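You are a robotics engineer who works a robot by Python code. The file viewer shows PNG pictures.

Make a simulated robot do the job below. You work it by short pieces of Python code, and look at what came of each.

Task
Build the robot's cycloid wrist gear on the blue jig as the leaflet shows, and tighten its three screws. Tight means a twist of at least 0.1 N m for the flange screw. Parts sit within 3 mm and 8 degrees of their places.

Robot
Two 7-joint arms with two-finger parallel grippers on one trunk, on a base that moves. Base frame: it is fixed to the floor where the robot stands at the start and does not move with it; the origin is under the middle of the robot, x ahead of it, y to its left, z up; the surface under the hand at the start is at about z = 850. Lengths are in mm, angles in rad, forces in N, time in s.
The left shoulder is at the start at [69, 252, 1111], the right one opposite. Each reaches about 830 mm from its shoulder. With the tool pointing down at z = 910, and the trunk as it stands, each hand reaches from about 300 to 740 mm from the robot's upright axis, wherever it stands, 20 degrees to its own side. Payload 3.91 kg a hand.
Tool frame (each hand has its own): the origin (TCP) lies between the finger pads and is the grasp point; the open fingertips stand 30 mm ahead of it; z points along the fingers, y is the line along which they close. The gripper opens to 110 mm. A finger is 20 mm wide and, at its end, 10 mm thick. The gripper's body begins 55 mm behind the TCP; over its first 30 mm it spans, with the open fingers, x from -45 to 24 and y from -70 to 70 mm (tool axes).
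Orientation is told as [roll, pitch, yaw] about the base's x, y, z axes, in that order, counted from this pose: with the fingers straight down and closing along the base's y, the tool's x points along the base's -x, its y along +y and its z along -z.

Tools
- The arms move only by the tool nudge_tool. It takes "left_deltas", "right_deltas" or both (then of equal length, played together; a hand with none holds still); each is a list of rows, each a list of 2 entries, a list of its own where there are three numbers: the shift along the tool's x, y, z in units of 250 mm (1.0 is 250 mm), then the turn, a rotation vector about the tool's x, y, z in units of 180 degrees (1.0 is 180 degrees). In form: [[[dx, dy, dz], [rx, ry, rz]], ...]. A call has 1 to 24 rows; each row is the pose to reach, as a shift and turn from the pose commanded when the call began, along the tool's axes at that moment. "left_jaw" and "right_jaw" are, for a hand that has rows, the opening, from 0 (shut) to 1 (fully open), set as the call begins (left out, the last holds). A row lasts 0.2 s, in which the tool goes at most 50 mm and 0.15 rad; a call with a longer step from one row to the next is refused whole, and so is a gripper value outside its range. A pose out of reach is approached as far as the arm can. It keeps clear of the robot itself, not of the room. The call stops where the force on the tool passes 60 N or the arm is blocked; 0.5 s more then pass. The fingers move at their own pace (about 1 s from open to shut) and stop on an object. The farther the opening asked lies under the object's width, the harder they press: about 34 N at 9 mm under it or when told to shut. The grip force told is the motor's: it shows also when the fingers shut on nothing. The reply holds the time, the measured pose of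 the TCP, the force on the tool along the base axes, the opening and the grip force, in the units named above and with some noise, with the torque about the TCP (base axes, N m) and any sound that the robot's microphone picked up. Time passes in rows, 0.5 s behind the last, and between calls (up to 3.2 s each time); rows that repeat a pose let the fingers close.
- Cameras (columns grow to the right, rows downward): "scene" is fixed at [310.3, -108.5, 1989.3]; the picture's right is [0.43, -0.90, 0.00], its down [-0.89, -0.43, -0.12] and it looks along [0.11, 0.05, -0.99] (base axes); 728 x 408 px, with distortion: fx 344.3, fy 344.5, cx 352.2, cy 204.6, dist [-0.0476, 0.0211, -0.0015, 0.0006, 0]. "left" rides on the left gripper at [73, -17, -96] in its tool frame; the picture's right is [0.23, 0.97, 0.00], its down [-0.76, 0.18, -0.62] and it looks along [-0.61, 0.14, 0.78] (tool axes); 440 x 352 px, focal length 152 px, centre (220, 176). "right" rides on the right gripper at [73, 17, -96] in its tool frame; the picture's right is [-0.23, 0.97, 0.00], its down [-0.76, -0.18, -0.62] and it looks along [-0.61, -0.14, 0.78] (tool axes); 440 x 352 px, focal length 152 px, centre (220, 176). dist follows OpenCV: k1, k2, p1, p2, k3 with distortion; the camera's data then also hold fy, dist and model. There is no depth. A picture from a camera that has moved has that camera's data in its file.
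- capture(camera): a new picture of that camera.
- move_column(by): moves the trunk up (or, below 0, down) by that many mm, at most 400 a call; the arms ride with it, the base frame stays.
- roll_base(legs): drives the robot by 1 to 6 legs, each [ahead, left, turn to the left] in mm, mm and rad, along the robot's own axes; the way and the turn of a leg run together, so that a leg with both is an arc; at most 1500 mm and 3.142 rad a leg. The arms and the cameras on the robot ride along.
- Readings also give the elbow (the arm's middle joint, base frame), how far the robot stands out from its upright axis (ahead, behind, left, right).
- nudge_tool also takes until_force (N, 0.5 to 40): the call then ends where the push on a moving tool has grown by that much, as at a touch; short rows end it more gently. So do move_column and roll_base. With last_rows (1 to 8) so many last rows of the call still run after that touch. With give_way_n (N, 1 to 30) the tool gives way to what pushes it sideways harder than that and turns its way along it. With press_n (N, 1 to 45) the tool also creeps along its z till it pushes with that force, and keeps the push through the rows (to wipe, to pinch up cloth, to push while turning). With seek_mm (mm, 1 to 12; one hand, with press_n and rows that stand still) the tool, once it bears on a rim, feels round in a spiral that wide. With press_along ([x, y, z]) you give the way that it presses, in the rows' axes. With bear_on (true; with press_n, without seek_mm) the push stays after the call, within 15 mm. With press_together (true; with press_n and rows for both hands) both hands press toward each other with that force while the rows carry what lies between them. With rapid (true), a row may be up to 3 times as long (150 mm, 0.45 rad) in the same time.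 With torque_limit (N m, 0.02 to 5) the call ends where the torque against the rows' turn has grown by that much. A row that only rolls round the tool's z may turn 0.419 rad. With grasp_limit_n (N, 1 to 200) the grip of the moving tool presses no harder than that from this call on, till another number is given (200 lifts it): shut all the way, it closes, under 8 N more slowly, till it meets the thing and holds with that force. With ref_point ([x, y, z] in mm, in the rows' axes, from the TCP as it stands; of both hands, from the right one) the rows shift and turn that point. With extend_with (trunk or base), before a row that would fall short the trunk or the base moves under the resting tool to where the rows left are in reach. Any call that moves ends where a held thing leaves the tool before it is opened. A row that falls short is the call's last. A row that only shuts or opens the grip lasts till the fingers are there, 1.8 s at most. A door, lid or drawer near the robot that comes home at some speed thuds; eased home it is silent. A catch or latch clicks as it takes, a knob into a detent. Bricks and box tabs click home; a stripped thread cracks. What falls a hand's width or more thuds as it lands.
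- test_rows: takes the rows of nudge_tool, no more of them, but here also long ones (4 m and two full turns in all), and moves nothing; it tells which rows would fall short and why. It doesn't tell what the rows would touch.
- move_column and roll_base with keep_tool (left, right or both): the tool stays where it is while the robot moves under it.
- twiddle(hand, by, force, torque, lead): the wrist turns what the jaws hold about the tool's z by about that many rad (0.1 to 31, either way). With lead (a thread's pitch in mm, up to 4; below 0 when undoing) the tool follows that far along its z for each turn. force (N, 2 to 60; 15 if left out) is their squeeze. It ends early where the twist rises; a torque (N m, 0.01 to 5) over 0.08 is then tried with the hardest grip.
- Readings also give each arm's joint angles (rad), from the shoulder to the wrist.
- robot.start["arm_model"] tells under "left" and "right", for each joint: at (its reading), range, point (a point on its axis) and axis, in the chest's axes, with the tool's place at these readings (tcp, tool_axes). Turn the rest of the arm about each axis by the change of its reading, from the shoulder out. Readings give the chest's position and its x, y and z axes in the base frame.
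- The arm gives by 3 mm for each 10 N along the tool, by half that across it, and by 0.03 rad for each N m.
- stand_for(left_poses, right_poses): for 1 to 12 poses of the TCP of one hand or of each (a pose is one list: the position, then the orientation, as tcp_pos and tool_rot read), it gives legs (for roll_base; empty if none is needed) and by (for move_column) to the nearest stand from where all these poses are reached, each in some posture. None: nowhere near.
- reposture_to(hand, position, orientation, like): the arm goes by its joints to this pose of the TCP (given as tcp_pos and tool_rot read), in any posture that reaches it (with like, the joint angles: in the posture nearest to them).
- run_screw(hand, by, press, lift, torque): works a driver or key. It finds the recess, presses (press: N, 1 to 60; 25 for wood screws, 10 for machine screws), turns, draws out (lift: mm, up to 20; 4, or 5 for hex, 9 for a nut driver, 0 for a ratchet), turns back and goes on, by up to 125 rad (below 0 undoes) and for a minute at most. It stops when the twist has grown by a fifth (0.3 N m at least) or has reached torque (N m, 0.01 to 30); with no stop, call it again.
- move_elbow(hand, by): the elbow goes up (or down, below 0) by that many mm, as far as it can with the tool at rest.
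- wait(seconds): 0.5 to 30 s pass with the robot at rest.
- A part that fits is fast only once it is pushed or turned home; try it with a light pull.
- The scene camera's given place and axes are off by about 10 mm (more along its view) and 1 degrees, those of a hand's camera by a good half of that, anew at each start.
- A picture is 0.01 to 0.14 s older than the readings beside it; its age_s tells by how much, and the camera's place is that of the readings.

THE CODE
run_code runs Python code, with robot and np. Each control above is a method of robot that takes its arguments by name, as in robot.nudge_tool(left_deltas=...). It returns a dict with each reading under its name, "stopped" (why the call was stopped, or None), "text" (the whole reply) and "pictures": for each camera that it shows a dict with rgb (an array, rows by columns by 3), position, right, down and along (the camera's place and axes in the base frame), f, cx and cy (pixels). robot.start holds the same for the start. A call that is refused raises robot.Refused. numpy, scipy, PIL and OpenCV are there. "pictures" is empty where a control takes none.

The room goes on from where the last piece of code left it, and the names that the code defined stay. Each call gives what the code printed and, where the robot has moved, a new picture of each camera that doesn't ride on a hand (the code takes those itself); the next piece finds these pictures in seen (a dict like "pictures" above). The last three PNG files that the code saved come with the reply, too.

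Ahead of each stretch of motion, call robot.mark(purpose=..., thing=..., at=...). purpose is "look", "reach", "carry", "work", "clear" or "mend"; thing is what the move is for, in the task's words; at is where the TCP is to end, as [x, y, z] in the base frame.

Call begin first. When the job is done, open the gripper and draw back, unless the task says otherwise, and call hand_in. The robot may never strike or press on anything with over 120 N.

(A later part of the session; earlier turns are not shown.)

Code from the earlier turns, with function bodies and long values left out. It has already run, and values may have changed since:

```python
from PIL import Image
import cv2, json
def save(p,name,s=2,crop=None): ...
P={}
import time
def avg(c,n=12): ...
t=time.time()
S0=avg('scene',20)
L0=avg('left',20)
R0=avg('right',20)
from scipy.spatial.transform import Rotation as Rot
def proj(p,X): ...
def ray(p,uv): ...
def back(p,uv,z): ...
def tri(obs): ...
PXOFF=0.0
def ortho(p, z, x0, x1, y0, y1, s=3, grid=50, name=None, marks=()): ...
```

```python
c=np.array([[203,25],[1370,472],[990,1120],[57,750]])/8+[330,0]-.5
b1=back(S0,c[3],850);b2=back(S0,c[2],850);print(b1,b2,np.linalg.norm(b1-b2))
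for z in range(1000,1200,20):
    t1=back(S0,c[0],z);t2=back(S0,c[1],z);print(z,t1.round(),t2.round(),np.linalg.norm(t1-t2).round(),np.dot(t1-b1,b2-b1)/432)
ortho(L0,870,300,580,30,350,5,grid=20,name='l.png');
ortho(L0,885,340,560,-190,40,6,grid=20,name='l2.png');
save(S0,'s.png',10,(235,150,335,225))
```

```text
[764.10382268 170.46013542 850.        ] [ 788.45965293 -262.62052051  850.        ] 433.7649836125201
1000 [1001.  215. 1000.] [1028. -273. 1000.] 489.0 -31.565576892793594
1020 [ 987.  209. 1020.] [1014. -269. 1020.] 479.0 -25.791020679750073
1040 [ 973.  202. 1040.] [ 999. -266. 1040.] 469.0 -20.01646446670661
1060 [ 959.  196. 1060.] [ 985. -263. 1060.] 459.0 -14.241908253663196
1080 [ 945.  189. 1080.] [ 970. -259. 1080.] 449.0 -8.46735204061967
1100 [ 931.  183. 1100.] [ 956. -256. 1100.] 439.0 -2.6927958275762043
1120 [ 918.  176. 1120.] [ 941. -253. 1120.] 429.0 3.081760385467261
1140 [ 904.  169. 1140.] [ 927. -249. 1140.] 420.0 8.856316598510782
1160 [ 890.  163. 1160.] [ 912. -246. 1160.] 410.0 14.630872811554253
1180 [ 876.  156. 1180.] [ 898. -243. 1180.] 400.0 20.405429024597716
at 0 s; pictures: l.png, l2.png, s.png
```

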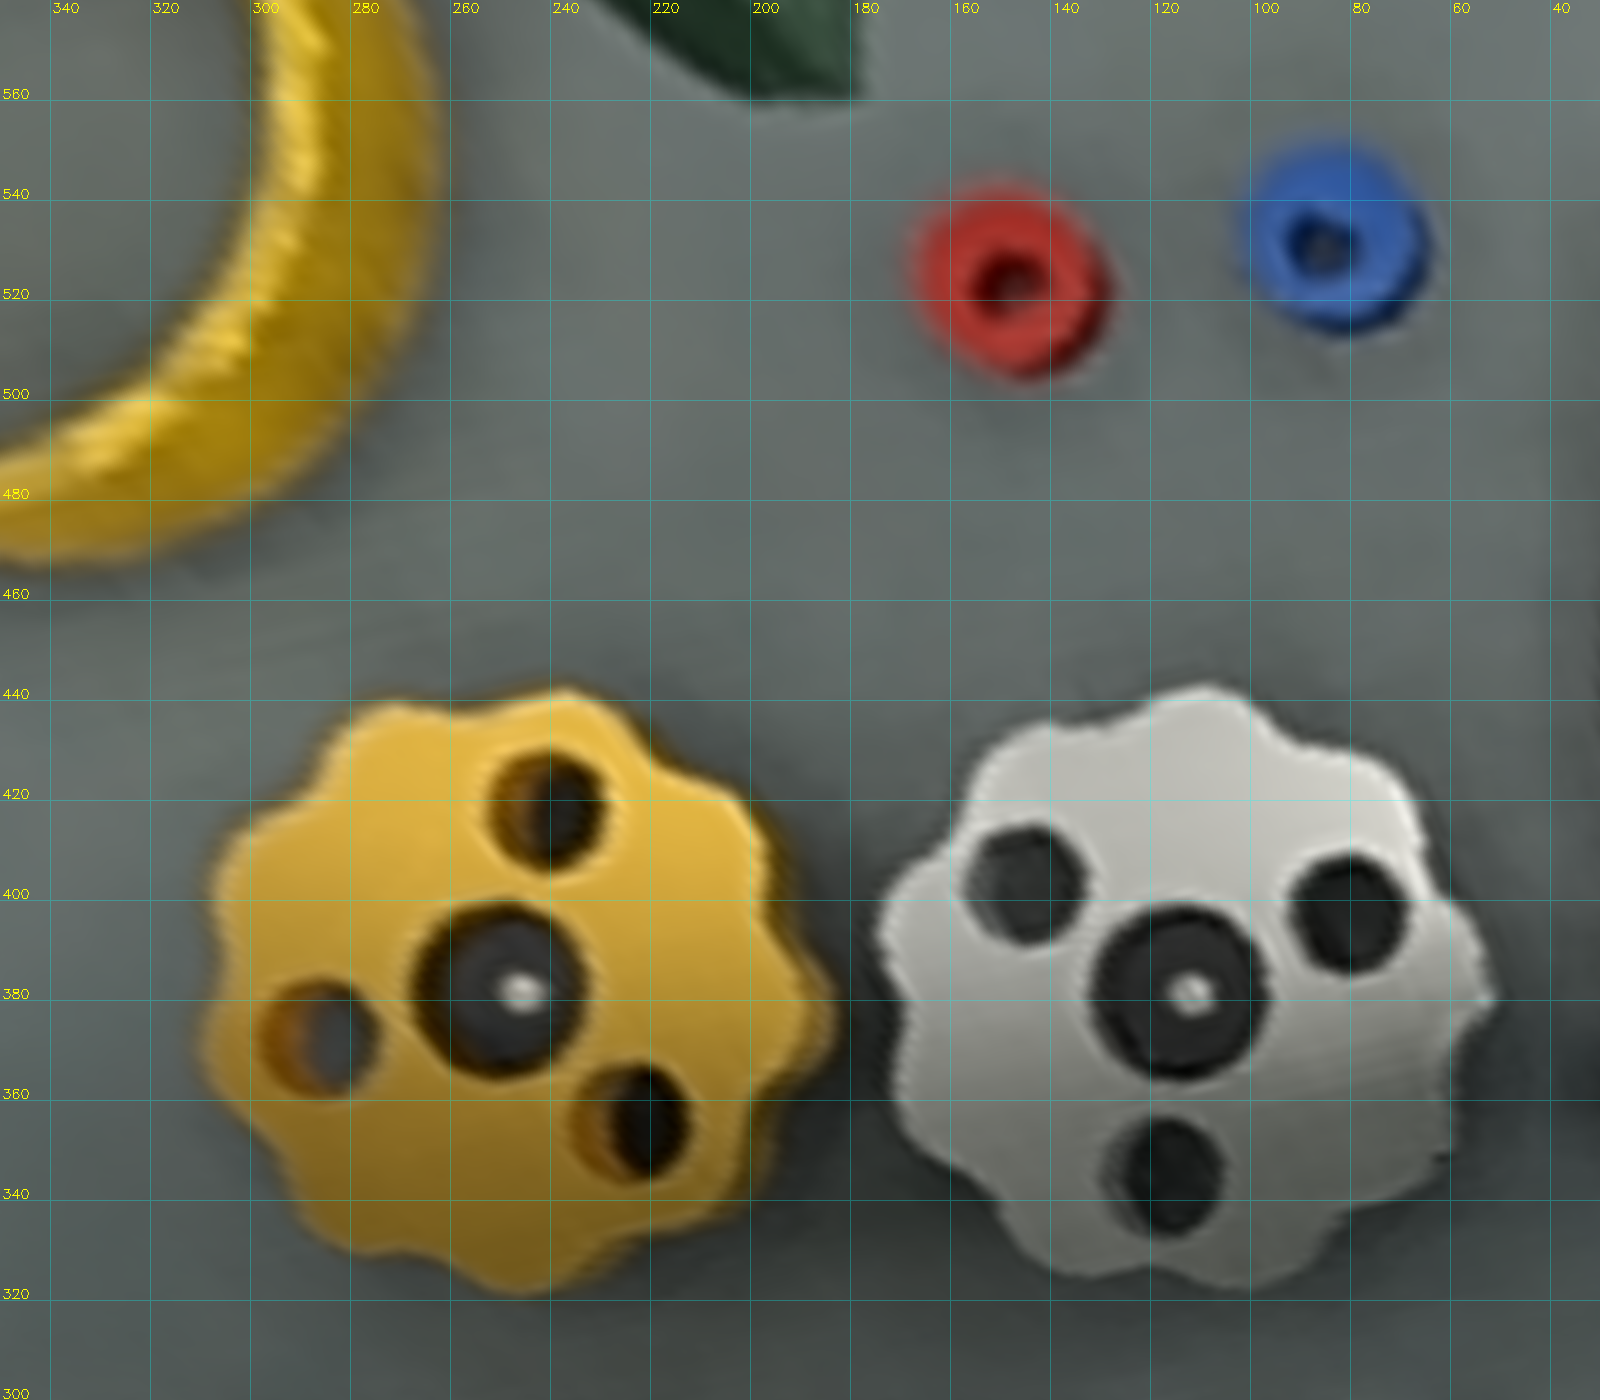

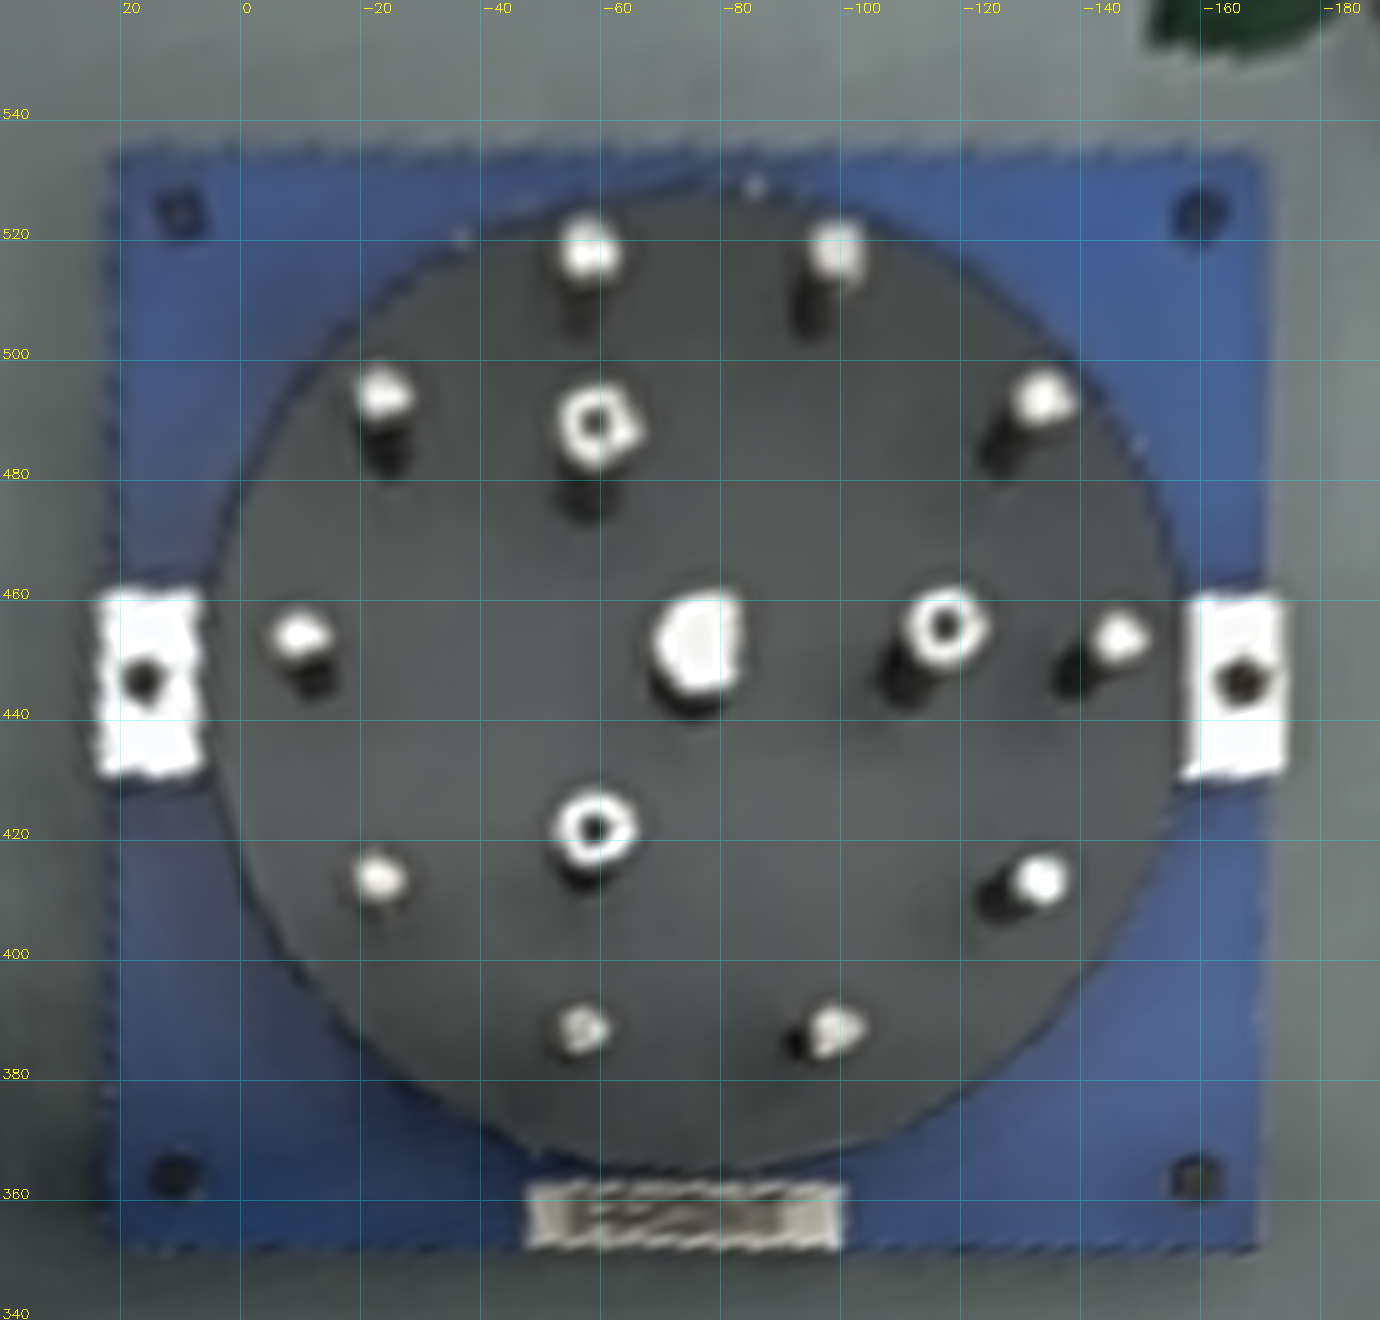

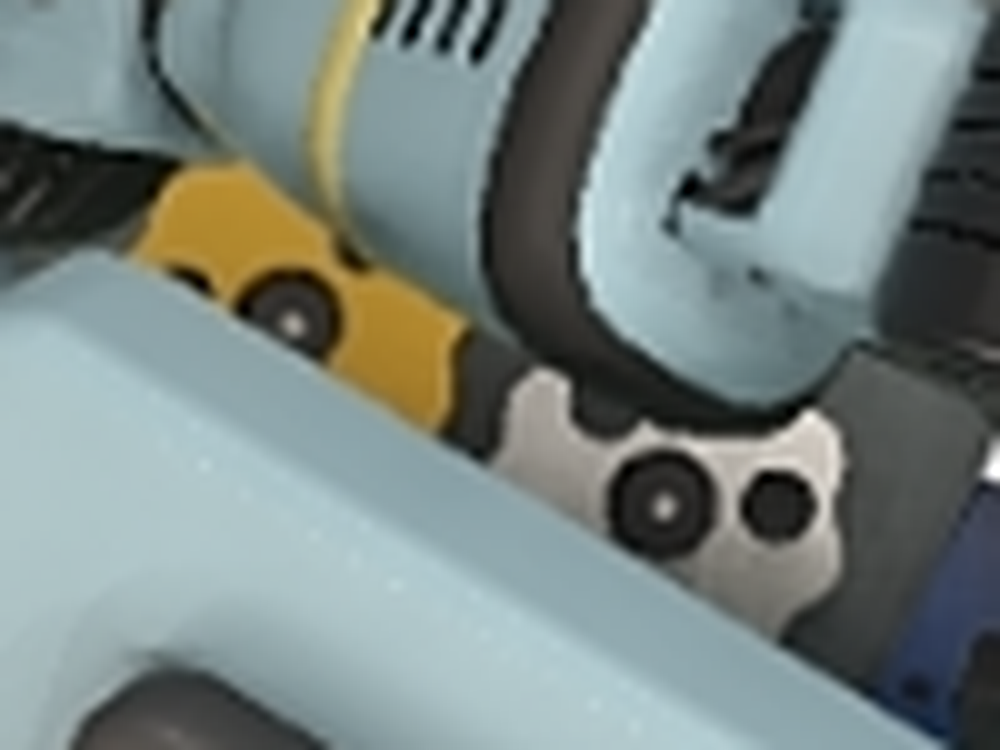

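```python
def planeview(p,o,u,v,w,h,s):
    a=(np.arange(int(w*s))+.5)/s;b=(np.arange(int(h*s))+.5)/s
    X=o+a[None,:,None]*u+b[:,None,None]*v
    uv=proj(p,X).astype(np.float32)
    return np.clip(cv2.remap(p.get('f32',p['rgb'].astype(np.float32)),uv[...,0],uv[...,1],cv2.INTER_LANCZOS4),0,255).astype(np.uint8)
t1=back(S0,c[0],1110);lu=(b2-b1)/np.linalg.norm(b2-b1);lv=(b1-t1)/np.linalg.norm(b1-t1)
Image.fromarray(planeview(S0,t1,lu,lv,434,306,3.6)).save('s.png')
ortho(L0,880,320,500,-500,-200,5,grid=20,name='l.png');
save(S0,'s2.png',10,(385,155,575,295))
```

```text
at 0 s; pictures: s.png, l.png, s2.png
```

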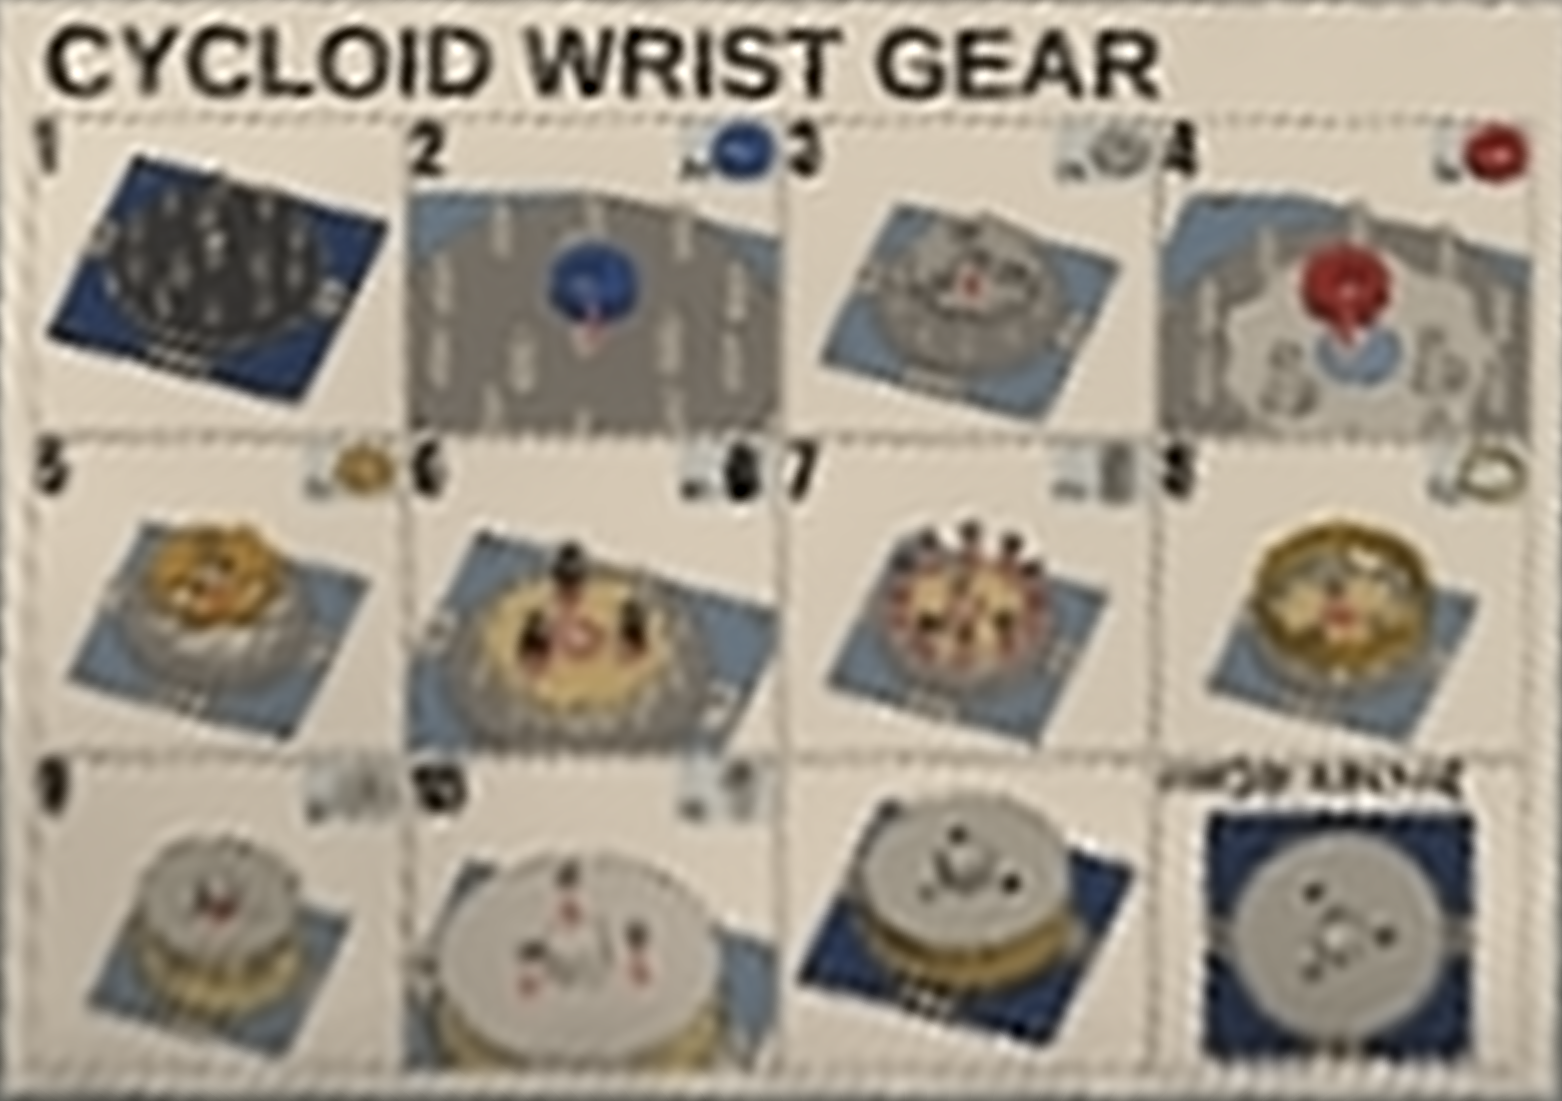

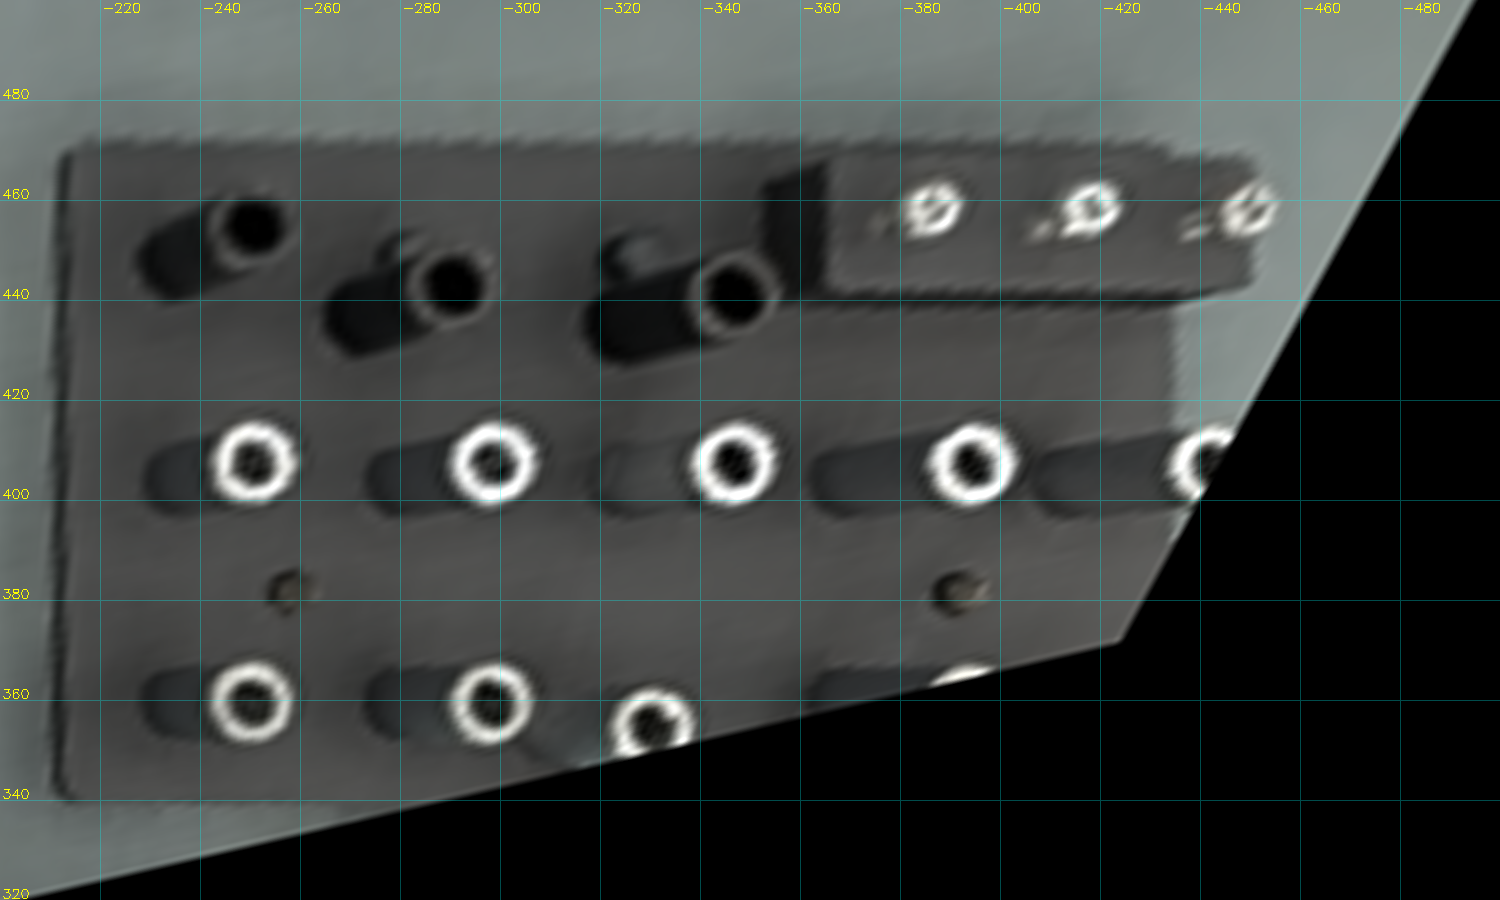

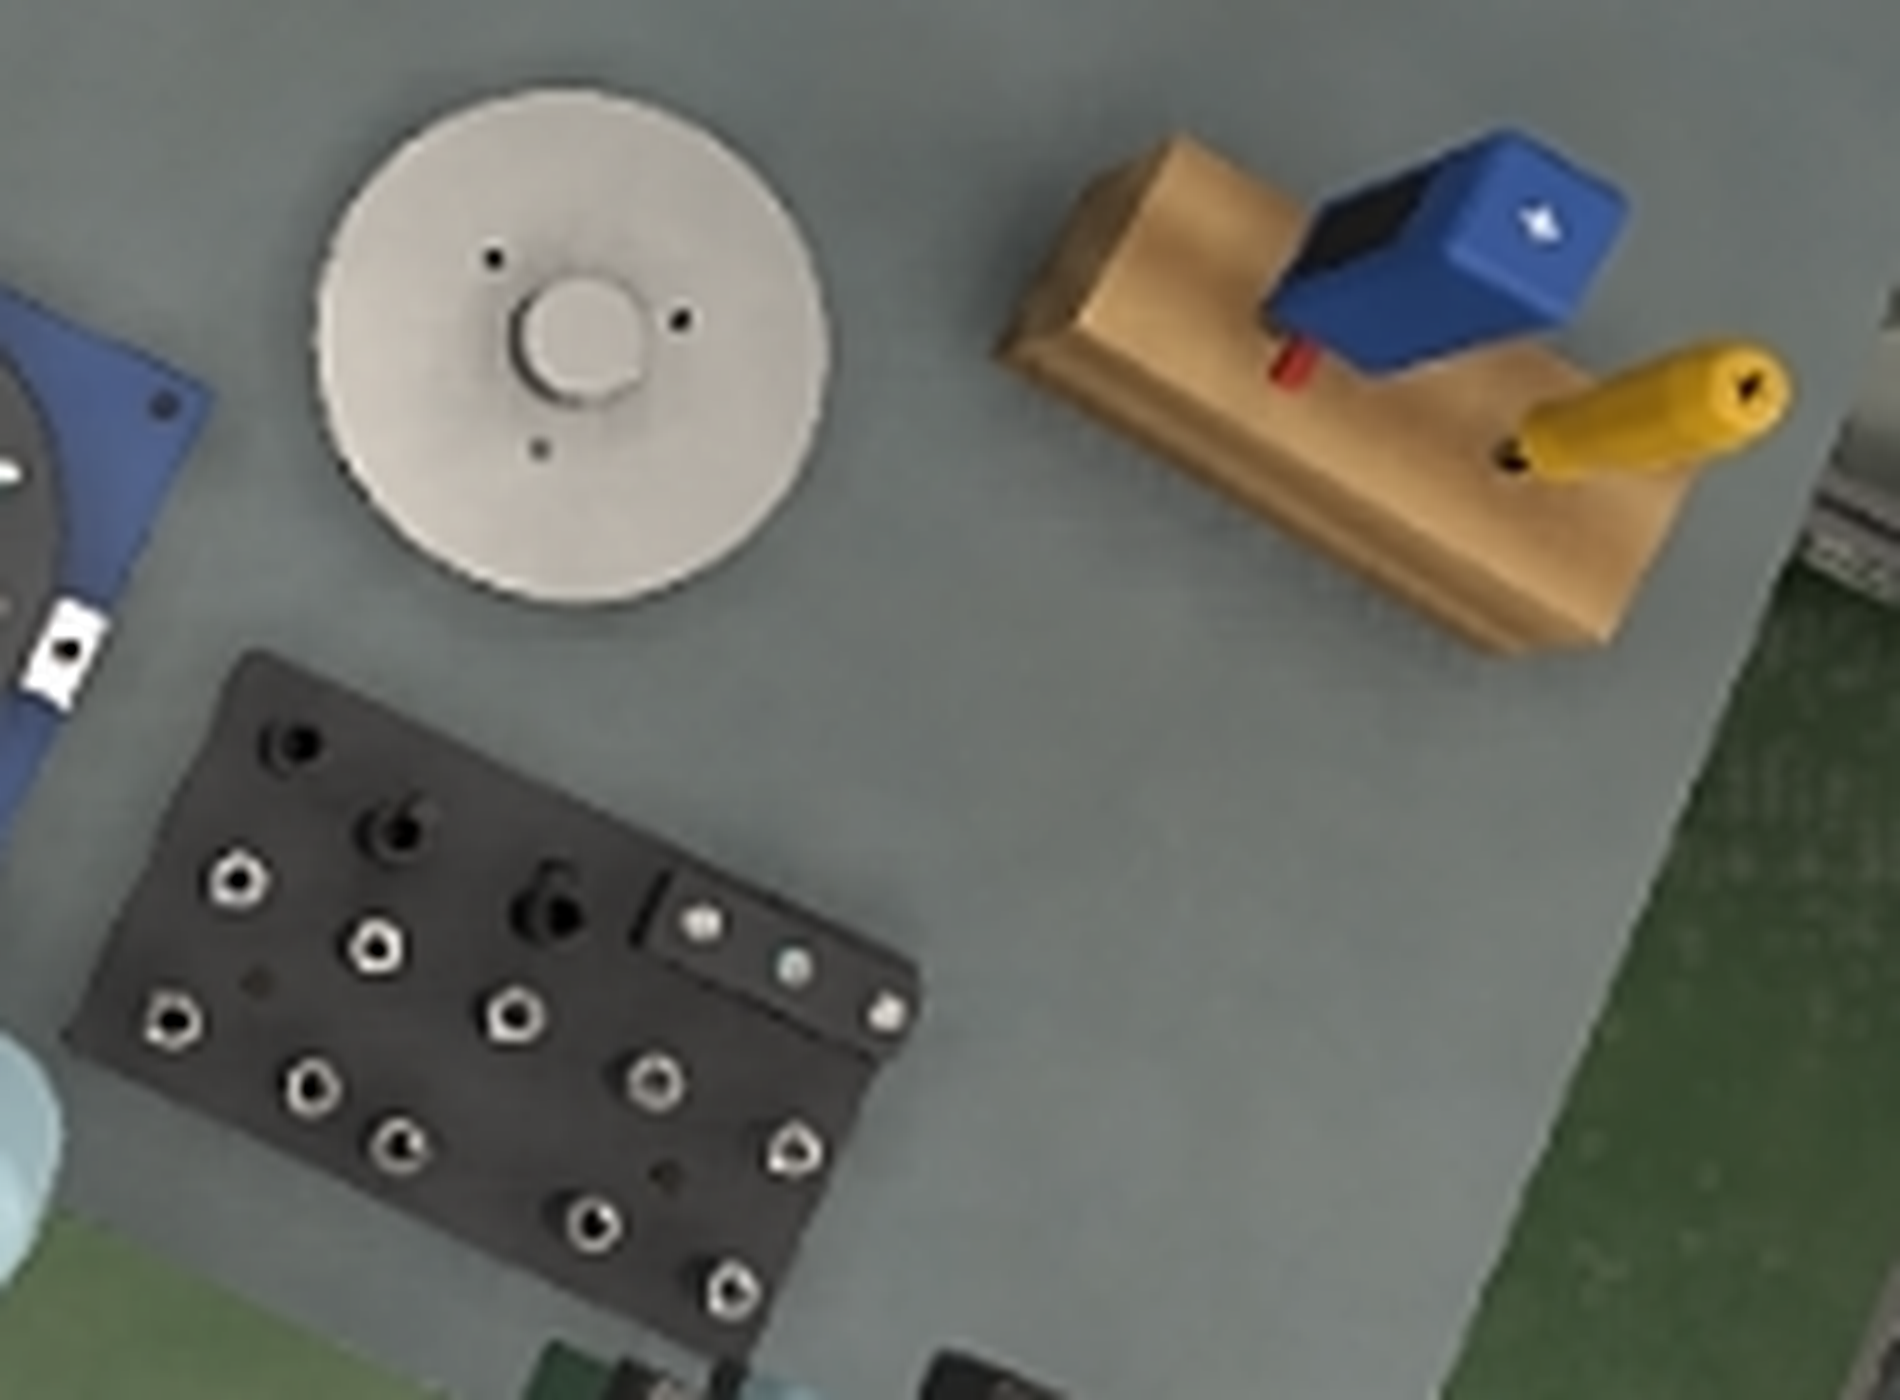

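```python
RD=np.diag([-1.,1,-1])
def Rof(rpy): return Rot.from_euler('xyz',rpy).as_matrix()@RD
def Ryaw(deg): return Rof([0,0,np.radians(deg)])
ST={'r':robot.start}
def pose(h,r=None):
    r=r or ST['r']; return np.array(r[h+'_tcp_pos'],float),Rof(r[h+'_tool_rot'])
def show(r,h):
    print('t',r.get('time_s'),'stop:',r['stopped'],'|',h,r[h+'_tcp_pos'],np.degrees(r[h+'_tool_rot']).round(2),'F',r[h+'_force'],'T',r[h+'_wrist_torque'],'gap',r[h+'_finger_gap'],'gf',r[h+'_gripper_force'])
    keys=('time_s','left_','right_','trunk travel','robot x','stands out','chest ')
    for l in r['text'].split('\n'):
        if l.strip() and not l.startswith(keys): print('   >',l)
def path(p0,R0_,wps,step=40,rstep=.125,blend=25,nmin=1,ease=True):
    # wps: list of (pos,R); corners are rounded, speed eases in and out
    Ps=[np.array(p0,float)]+[np.array(w[0],float) for w in wps]
    Rs=[R0_]
    for w in wps: Rs.append(Rs[-1] if w[1] is None else (w[1] if np.ndim(w[1])==2 else Ryaw(w[1])))
    rv=[Rot.from_matrix(Rs[i+1]@Rs[i].T).as_rotvec() for i in range(len(wps))]
    L=np.array([max(np.linalg.norm(Ps[i+1]-Ps[i])/step,np.linalg.norm(rv[i])/rstep,1e-3) for i in range(len(wps))])
    cum=np.r_[0,np.cumsum(L)]
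    def at(s):
        i=int(np.clip(np.searchsorted(cum,s,side='right')-1,0,len(L)-1));u=np.clip((s-cum[i])/L[i],0,1)
        return Ps[i]+u*(Ps[i+1]-Ps[i]),Rot.from_rotvec(rv[i]*u).as_matrix()@Rs[i]
    def sm(s):
        p,R=at(s)
        for i in range(1,len(L)):
            b=min(blend/step,L[i-1]/2,L[i]/2)
            if b>0 and abs(s-cum[i])<b:
                u=(s-cum[i]+b)/(2*b);a_=at(cum[i]-b)[0];c_=at(cum[i]+b)[0]
                p=(1-u)**2*a_+2*u*(1-u)*Ps[i]+u*u*c_
        return p,R
    T=cum[-1]
    if ease:
        n=max(nmin,int(np.ceil(T+1.3)))
        if T<.3: n=max(nmin,1)
        w=np.ones(n)
        if n>=2: w[-1]=.35
        if n>=3: w[0]=.6; w[-2]=min(w[-2],.75)
        ss=np.cumsum(w)/w.sum()*T
    else:
        n=max(nmin,int(np.ceil(T)));ss=np.arange(1,n+1)/n*T
    return [sm(s) for s in ss]
def torows(p0,R0_,poses):
    return [[list(map(float,R0_.T@(p-p0)/250)),list(map(float,Rot.from_matrix(R0_.T@R).as_rotvec()/np.pi))] for p,R in poses]
LOG=[]
def nudge(h,rows,gap=None,quiet=False,**kw):
    a={h+'_deltas':rows}
    if gap is not None: a[h+'_jaw']=float(np.clip(gap/110,0,1))
    r=robot.nudge_tool(**a,**kw);ST['r']=r;LOG.append(r)
    if not quiet: show(r,h)
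    return r
def go(h,wps,gap=None,step=40,rstep=.125,blend=25,nmin=1,hold=0,ease=True,test=False,**kw):
    p0,R0_=pose(h)
    ps=path(p0,R0_,wps,step,rstep,blend,nmin,ease);ps+=[ps[-1]]*hold
    rows=torows(p0,R0_,ps)
    if test: return robot.test_rows(**{h+'_deltas':rows})['text']
    assert len(rows)<=24,len(rows)
    return nudge(h,rows,gap,**kw)
V={}
def snap(h,name,n=6):
    p=avg(h,n);p.pop('all');p['tcp'],p['R']=pose(h);p['gap']=ST['r'][h+'_finger_gap'];p['hand']=h;V[name]=p
    print(name,'cam in tool',(p['R'].T@(p['position']-p['tcp'])).round(2),(p['R'].T@p['along']).round(4),(p['R'].T@p['right']).round(4))
    return p
for h,p,n in(('left',L0,'L0'),('right',R0,'R0')):
    p['tcp'],p['R']=pose(h);p['gap']=ST['r'][h+'_finger_gap'];p['hand']=h;V[n]=p
    print(n,(p['R'].T@(p['position']-p['tcp'])).round(2),(p['R'].T@p['along']).round(4),(p['R'].T@p['right']).round(4))
print(go('left',[([445,5,1030],5),([525,85,930],35),([533,85,882],35)],test=True))
robot.mark(purpose='reach',thing='blue cam',at=[450,10,1020])
r=go('left',[([450,10,1020],5)],gap=80)
L1=snap('left','L1');save(L1,'l.png',3.5)
print(r['text'])
```

```text
L0 [ 73.1  -17.9  -96.37] [-0.6058  0.1425  0.7827] [ 0.2275  0.9738 -0.0012]
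R0 [ 71.8   13.   -95.06] [-0.6055 -0.1438  0.7828] [-0.2277  0.9737  0.0026]
every row is in reach
t 1.8 stop: None | left [449.1, 9.4, 1020.9] [ 0.17 -0.06  4.76] F [-1.2, 0.5, -0.2] T [-0.01, -0.02, -0.03] gap 80.2 gf 0.0
   > left joints allow a turn about the tool's z of: [4.538, -1.745]
L1 cam in tool [ 71.98 -16.89 -96.82] [-0.606   0.1418  0.7827] [2.283e-01 9.736e-01 3.000e-04]
time_s: 1.8
left_tcp_pos: [449.1, 9.4, 1020.9]
left_tool_rot: [0.003, -0.001, 0.083]
left_force: [-1.2, 0.5, -0.2]
left_wrist_torque: [-0.01, -0.02, -0.03]
left_finger_gap: 80.2
left_gripper_force: 0.0
left_joint angles: [2.258, 0.265, -1.496, 1.724, 1.77, -1.667, 1.56]
left_elbow: [390.1, 311.2, 1178.1]
right_tcp_pos: [308.8, -391.0, 1170.6]
right_tool_rot: [0.001, -0.001, 0.0]
right_force: [-0.1, 0.4, 0.0]
right_wrist_torque: [0.0, 0.01, 0.01]
right_finger_gap: 110.1
right_gripper_force: 0.0
right_joint angles: [0.689, 1.955, 0.435, 2.1, -0.897, 1.868, -2.459]
right_elbow: [69.8, -557.2, 1253.8]
left joints allow a turn about the tool's z of: [4.538, -1.745]
trunk travel left (down, up): [-375.0, 139.0]
robot x, y, heading: [-5.2, -0.8, 0.003]
stands out: [497.0, 299.0, 366.0, 635.0]
chest position: [50.2, -1.1, 1121.5]
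chest axes: [[0.8768, 0.0, -0.4809], [0.0, 1.0, 0.0], [0.4809, 0.0, 0.8768]]
at 2 s; pictures: scene, l.png
```

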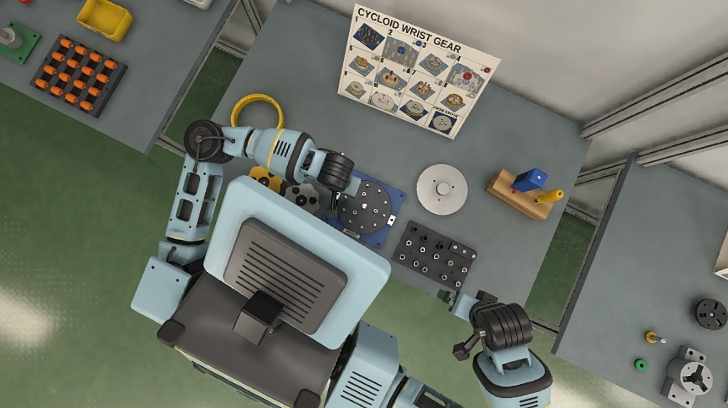

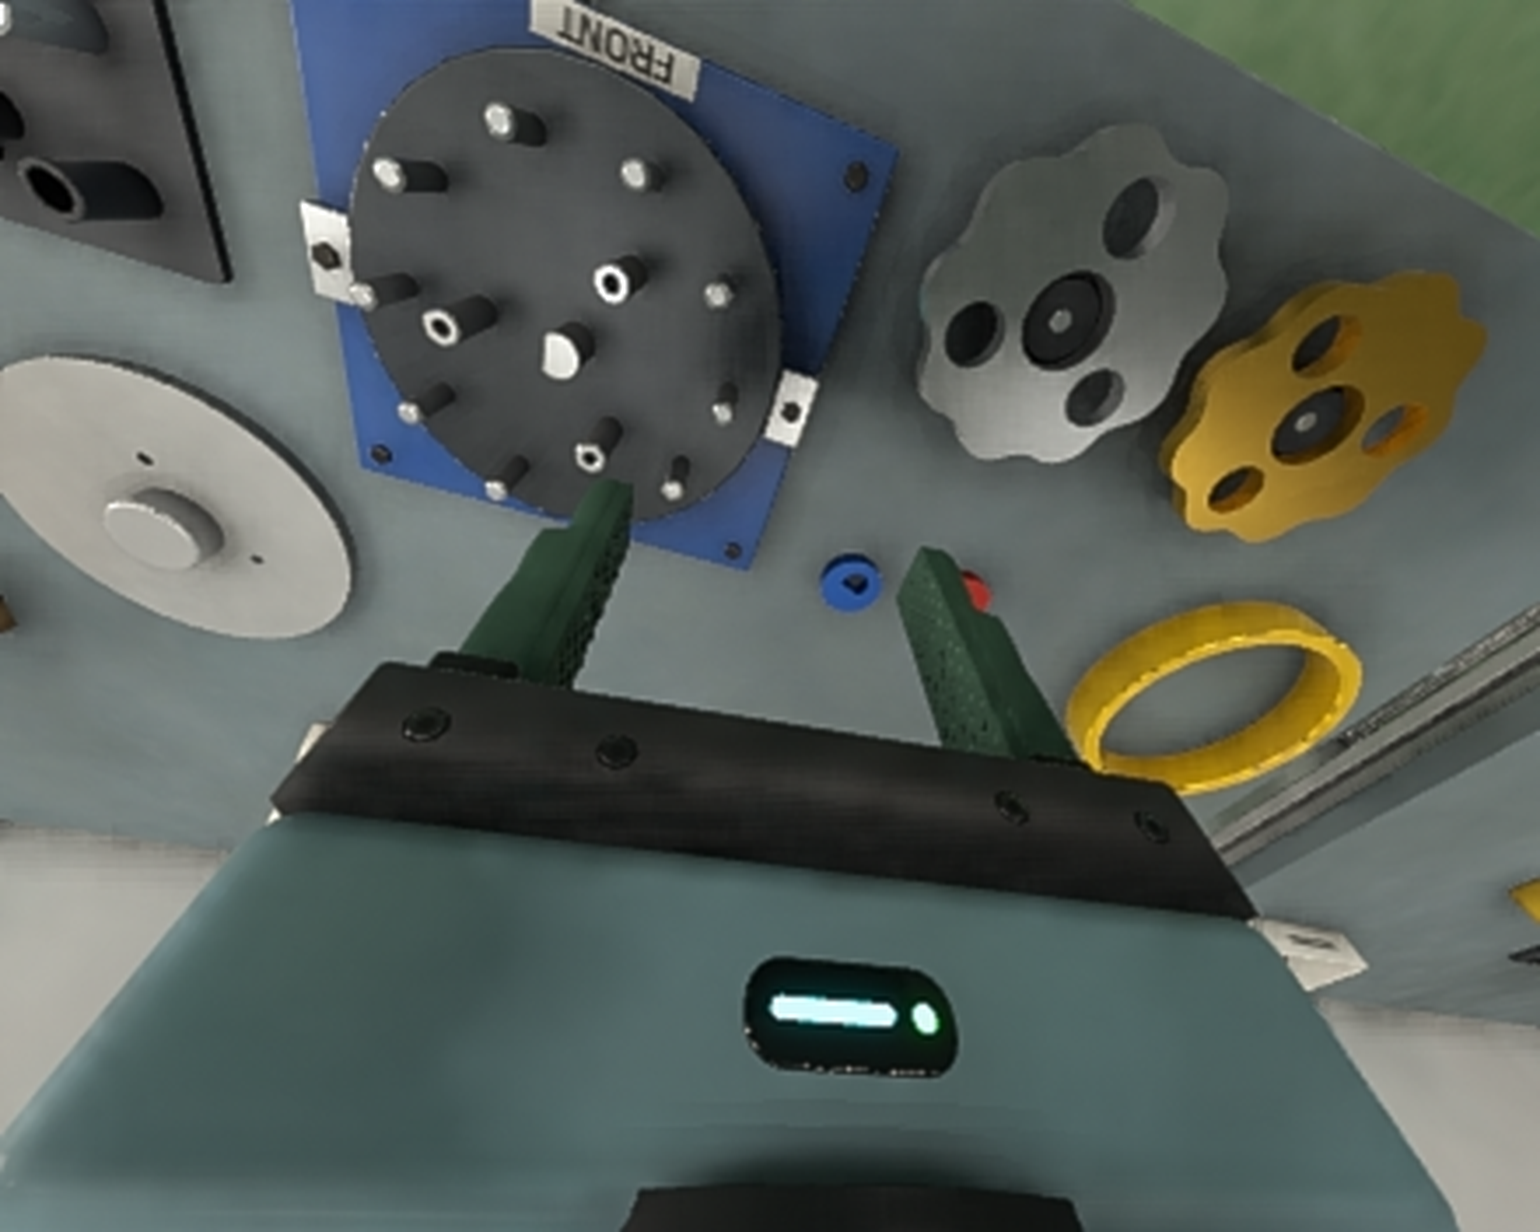

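```python
r=robot.wait(seconds=.5);ST['r']=r;show(r,'left');show(r,'right')
L1=snap('left','L1');print(L1['position'])
r2=robot.capture(camera='right')['pictures']['right'];print(r2['position'])
ortho(L1,870,300,580,30,350,5,grid=20,name='l.png');
ortho(L1,885,340,560,-190,40,6,grid=20,name='l2.png');
save(L1,'l3.png',10,(125,125,305,225))
```

```text
t 2.3 stop: None | left [449.2, 9.4, 1021.4] [ 0.06 -0.06  4.76] F [0.0, 0.0, 0.4] T [-0.01, 0.0, -0.03] gap 80.2 gf 0.0
t 2.3 stop: None | right [308.8, -391.0, 1170.6] [ 0.06 -0.06  0.  ] F [-0.2, 0.6, -0.2] T [0.01, 0.0, 0.01] gap 110.1 gf 0.0
L1 cam in tool [ 71.98 -17.09 -96.79] [-0.606   0.1433  0.7825] [ 0.2286  0.9735 -0.0013]
[ 378.8  -13.7 1118.1]
[ 236.9 -378.1 1265.6]
at 2 s; pictures: scene, l.png, l2.png, l3.png
```

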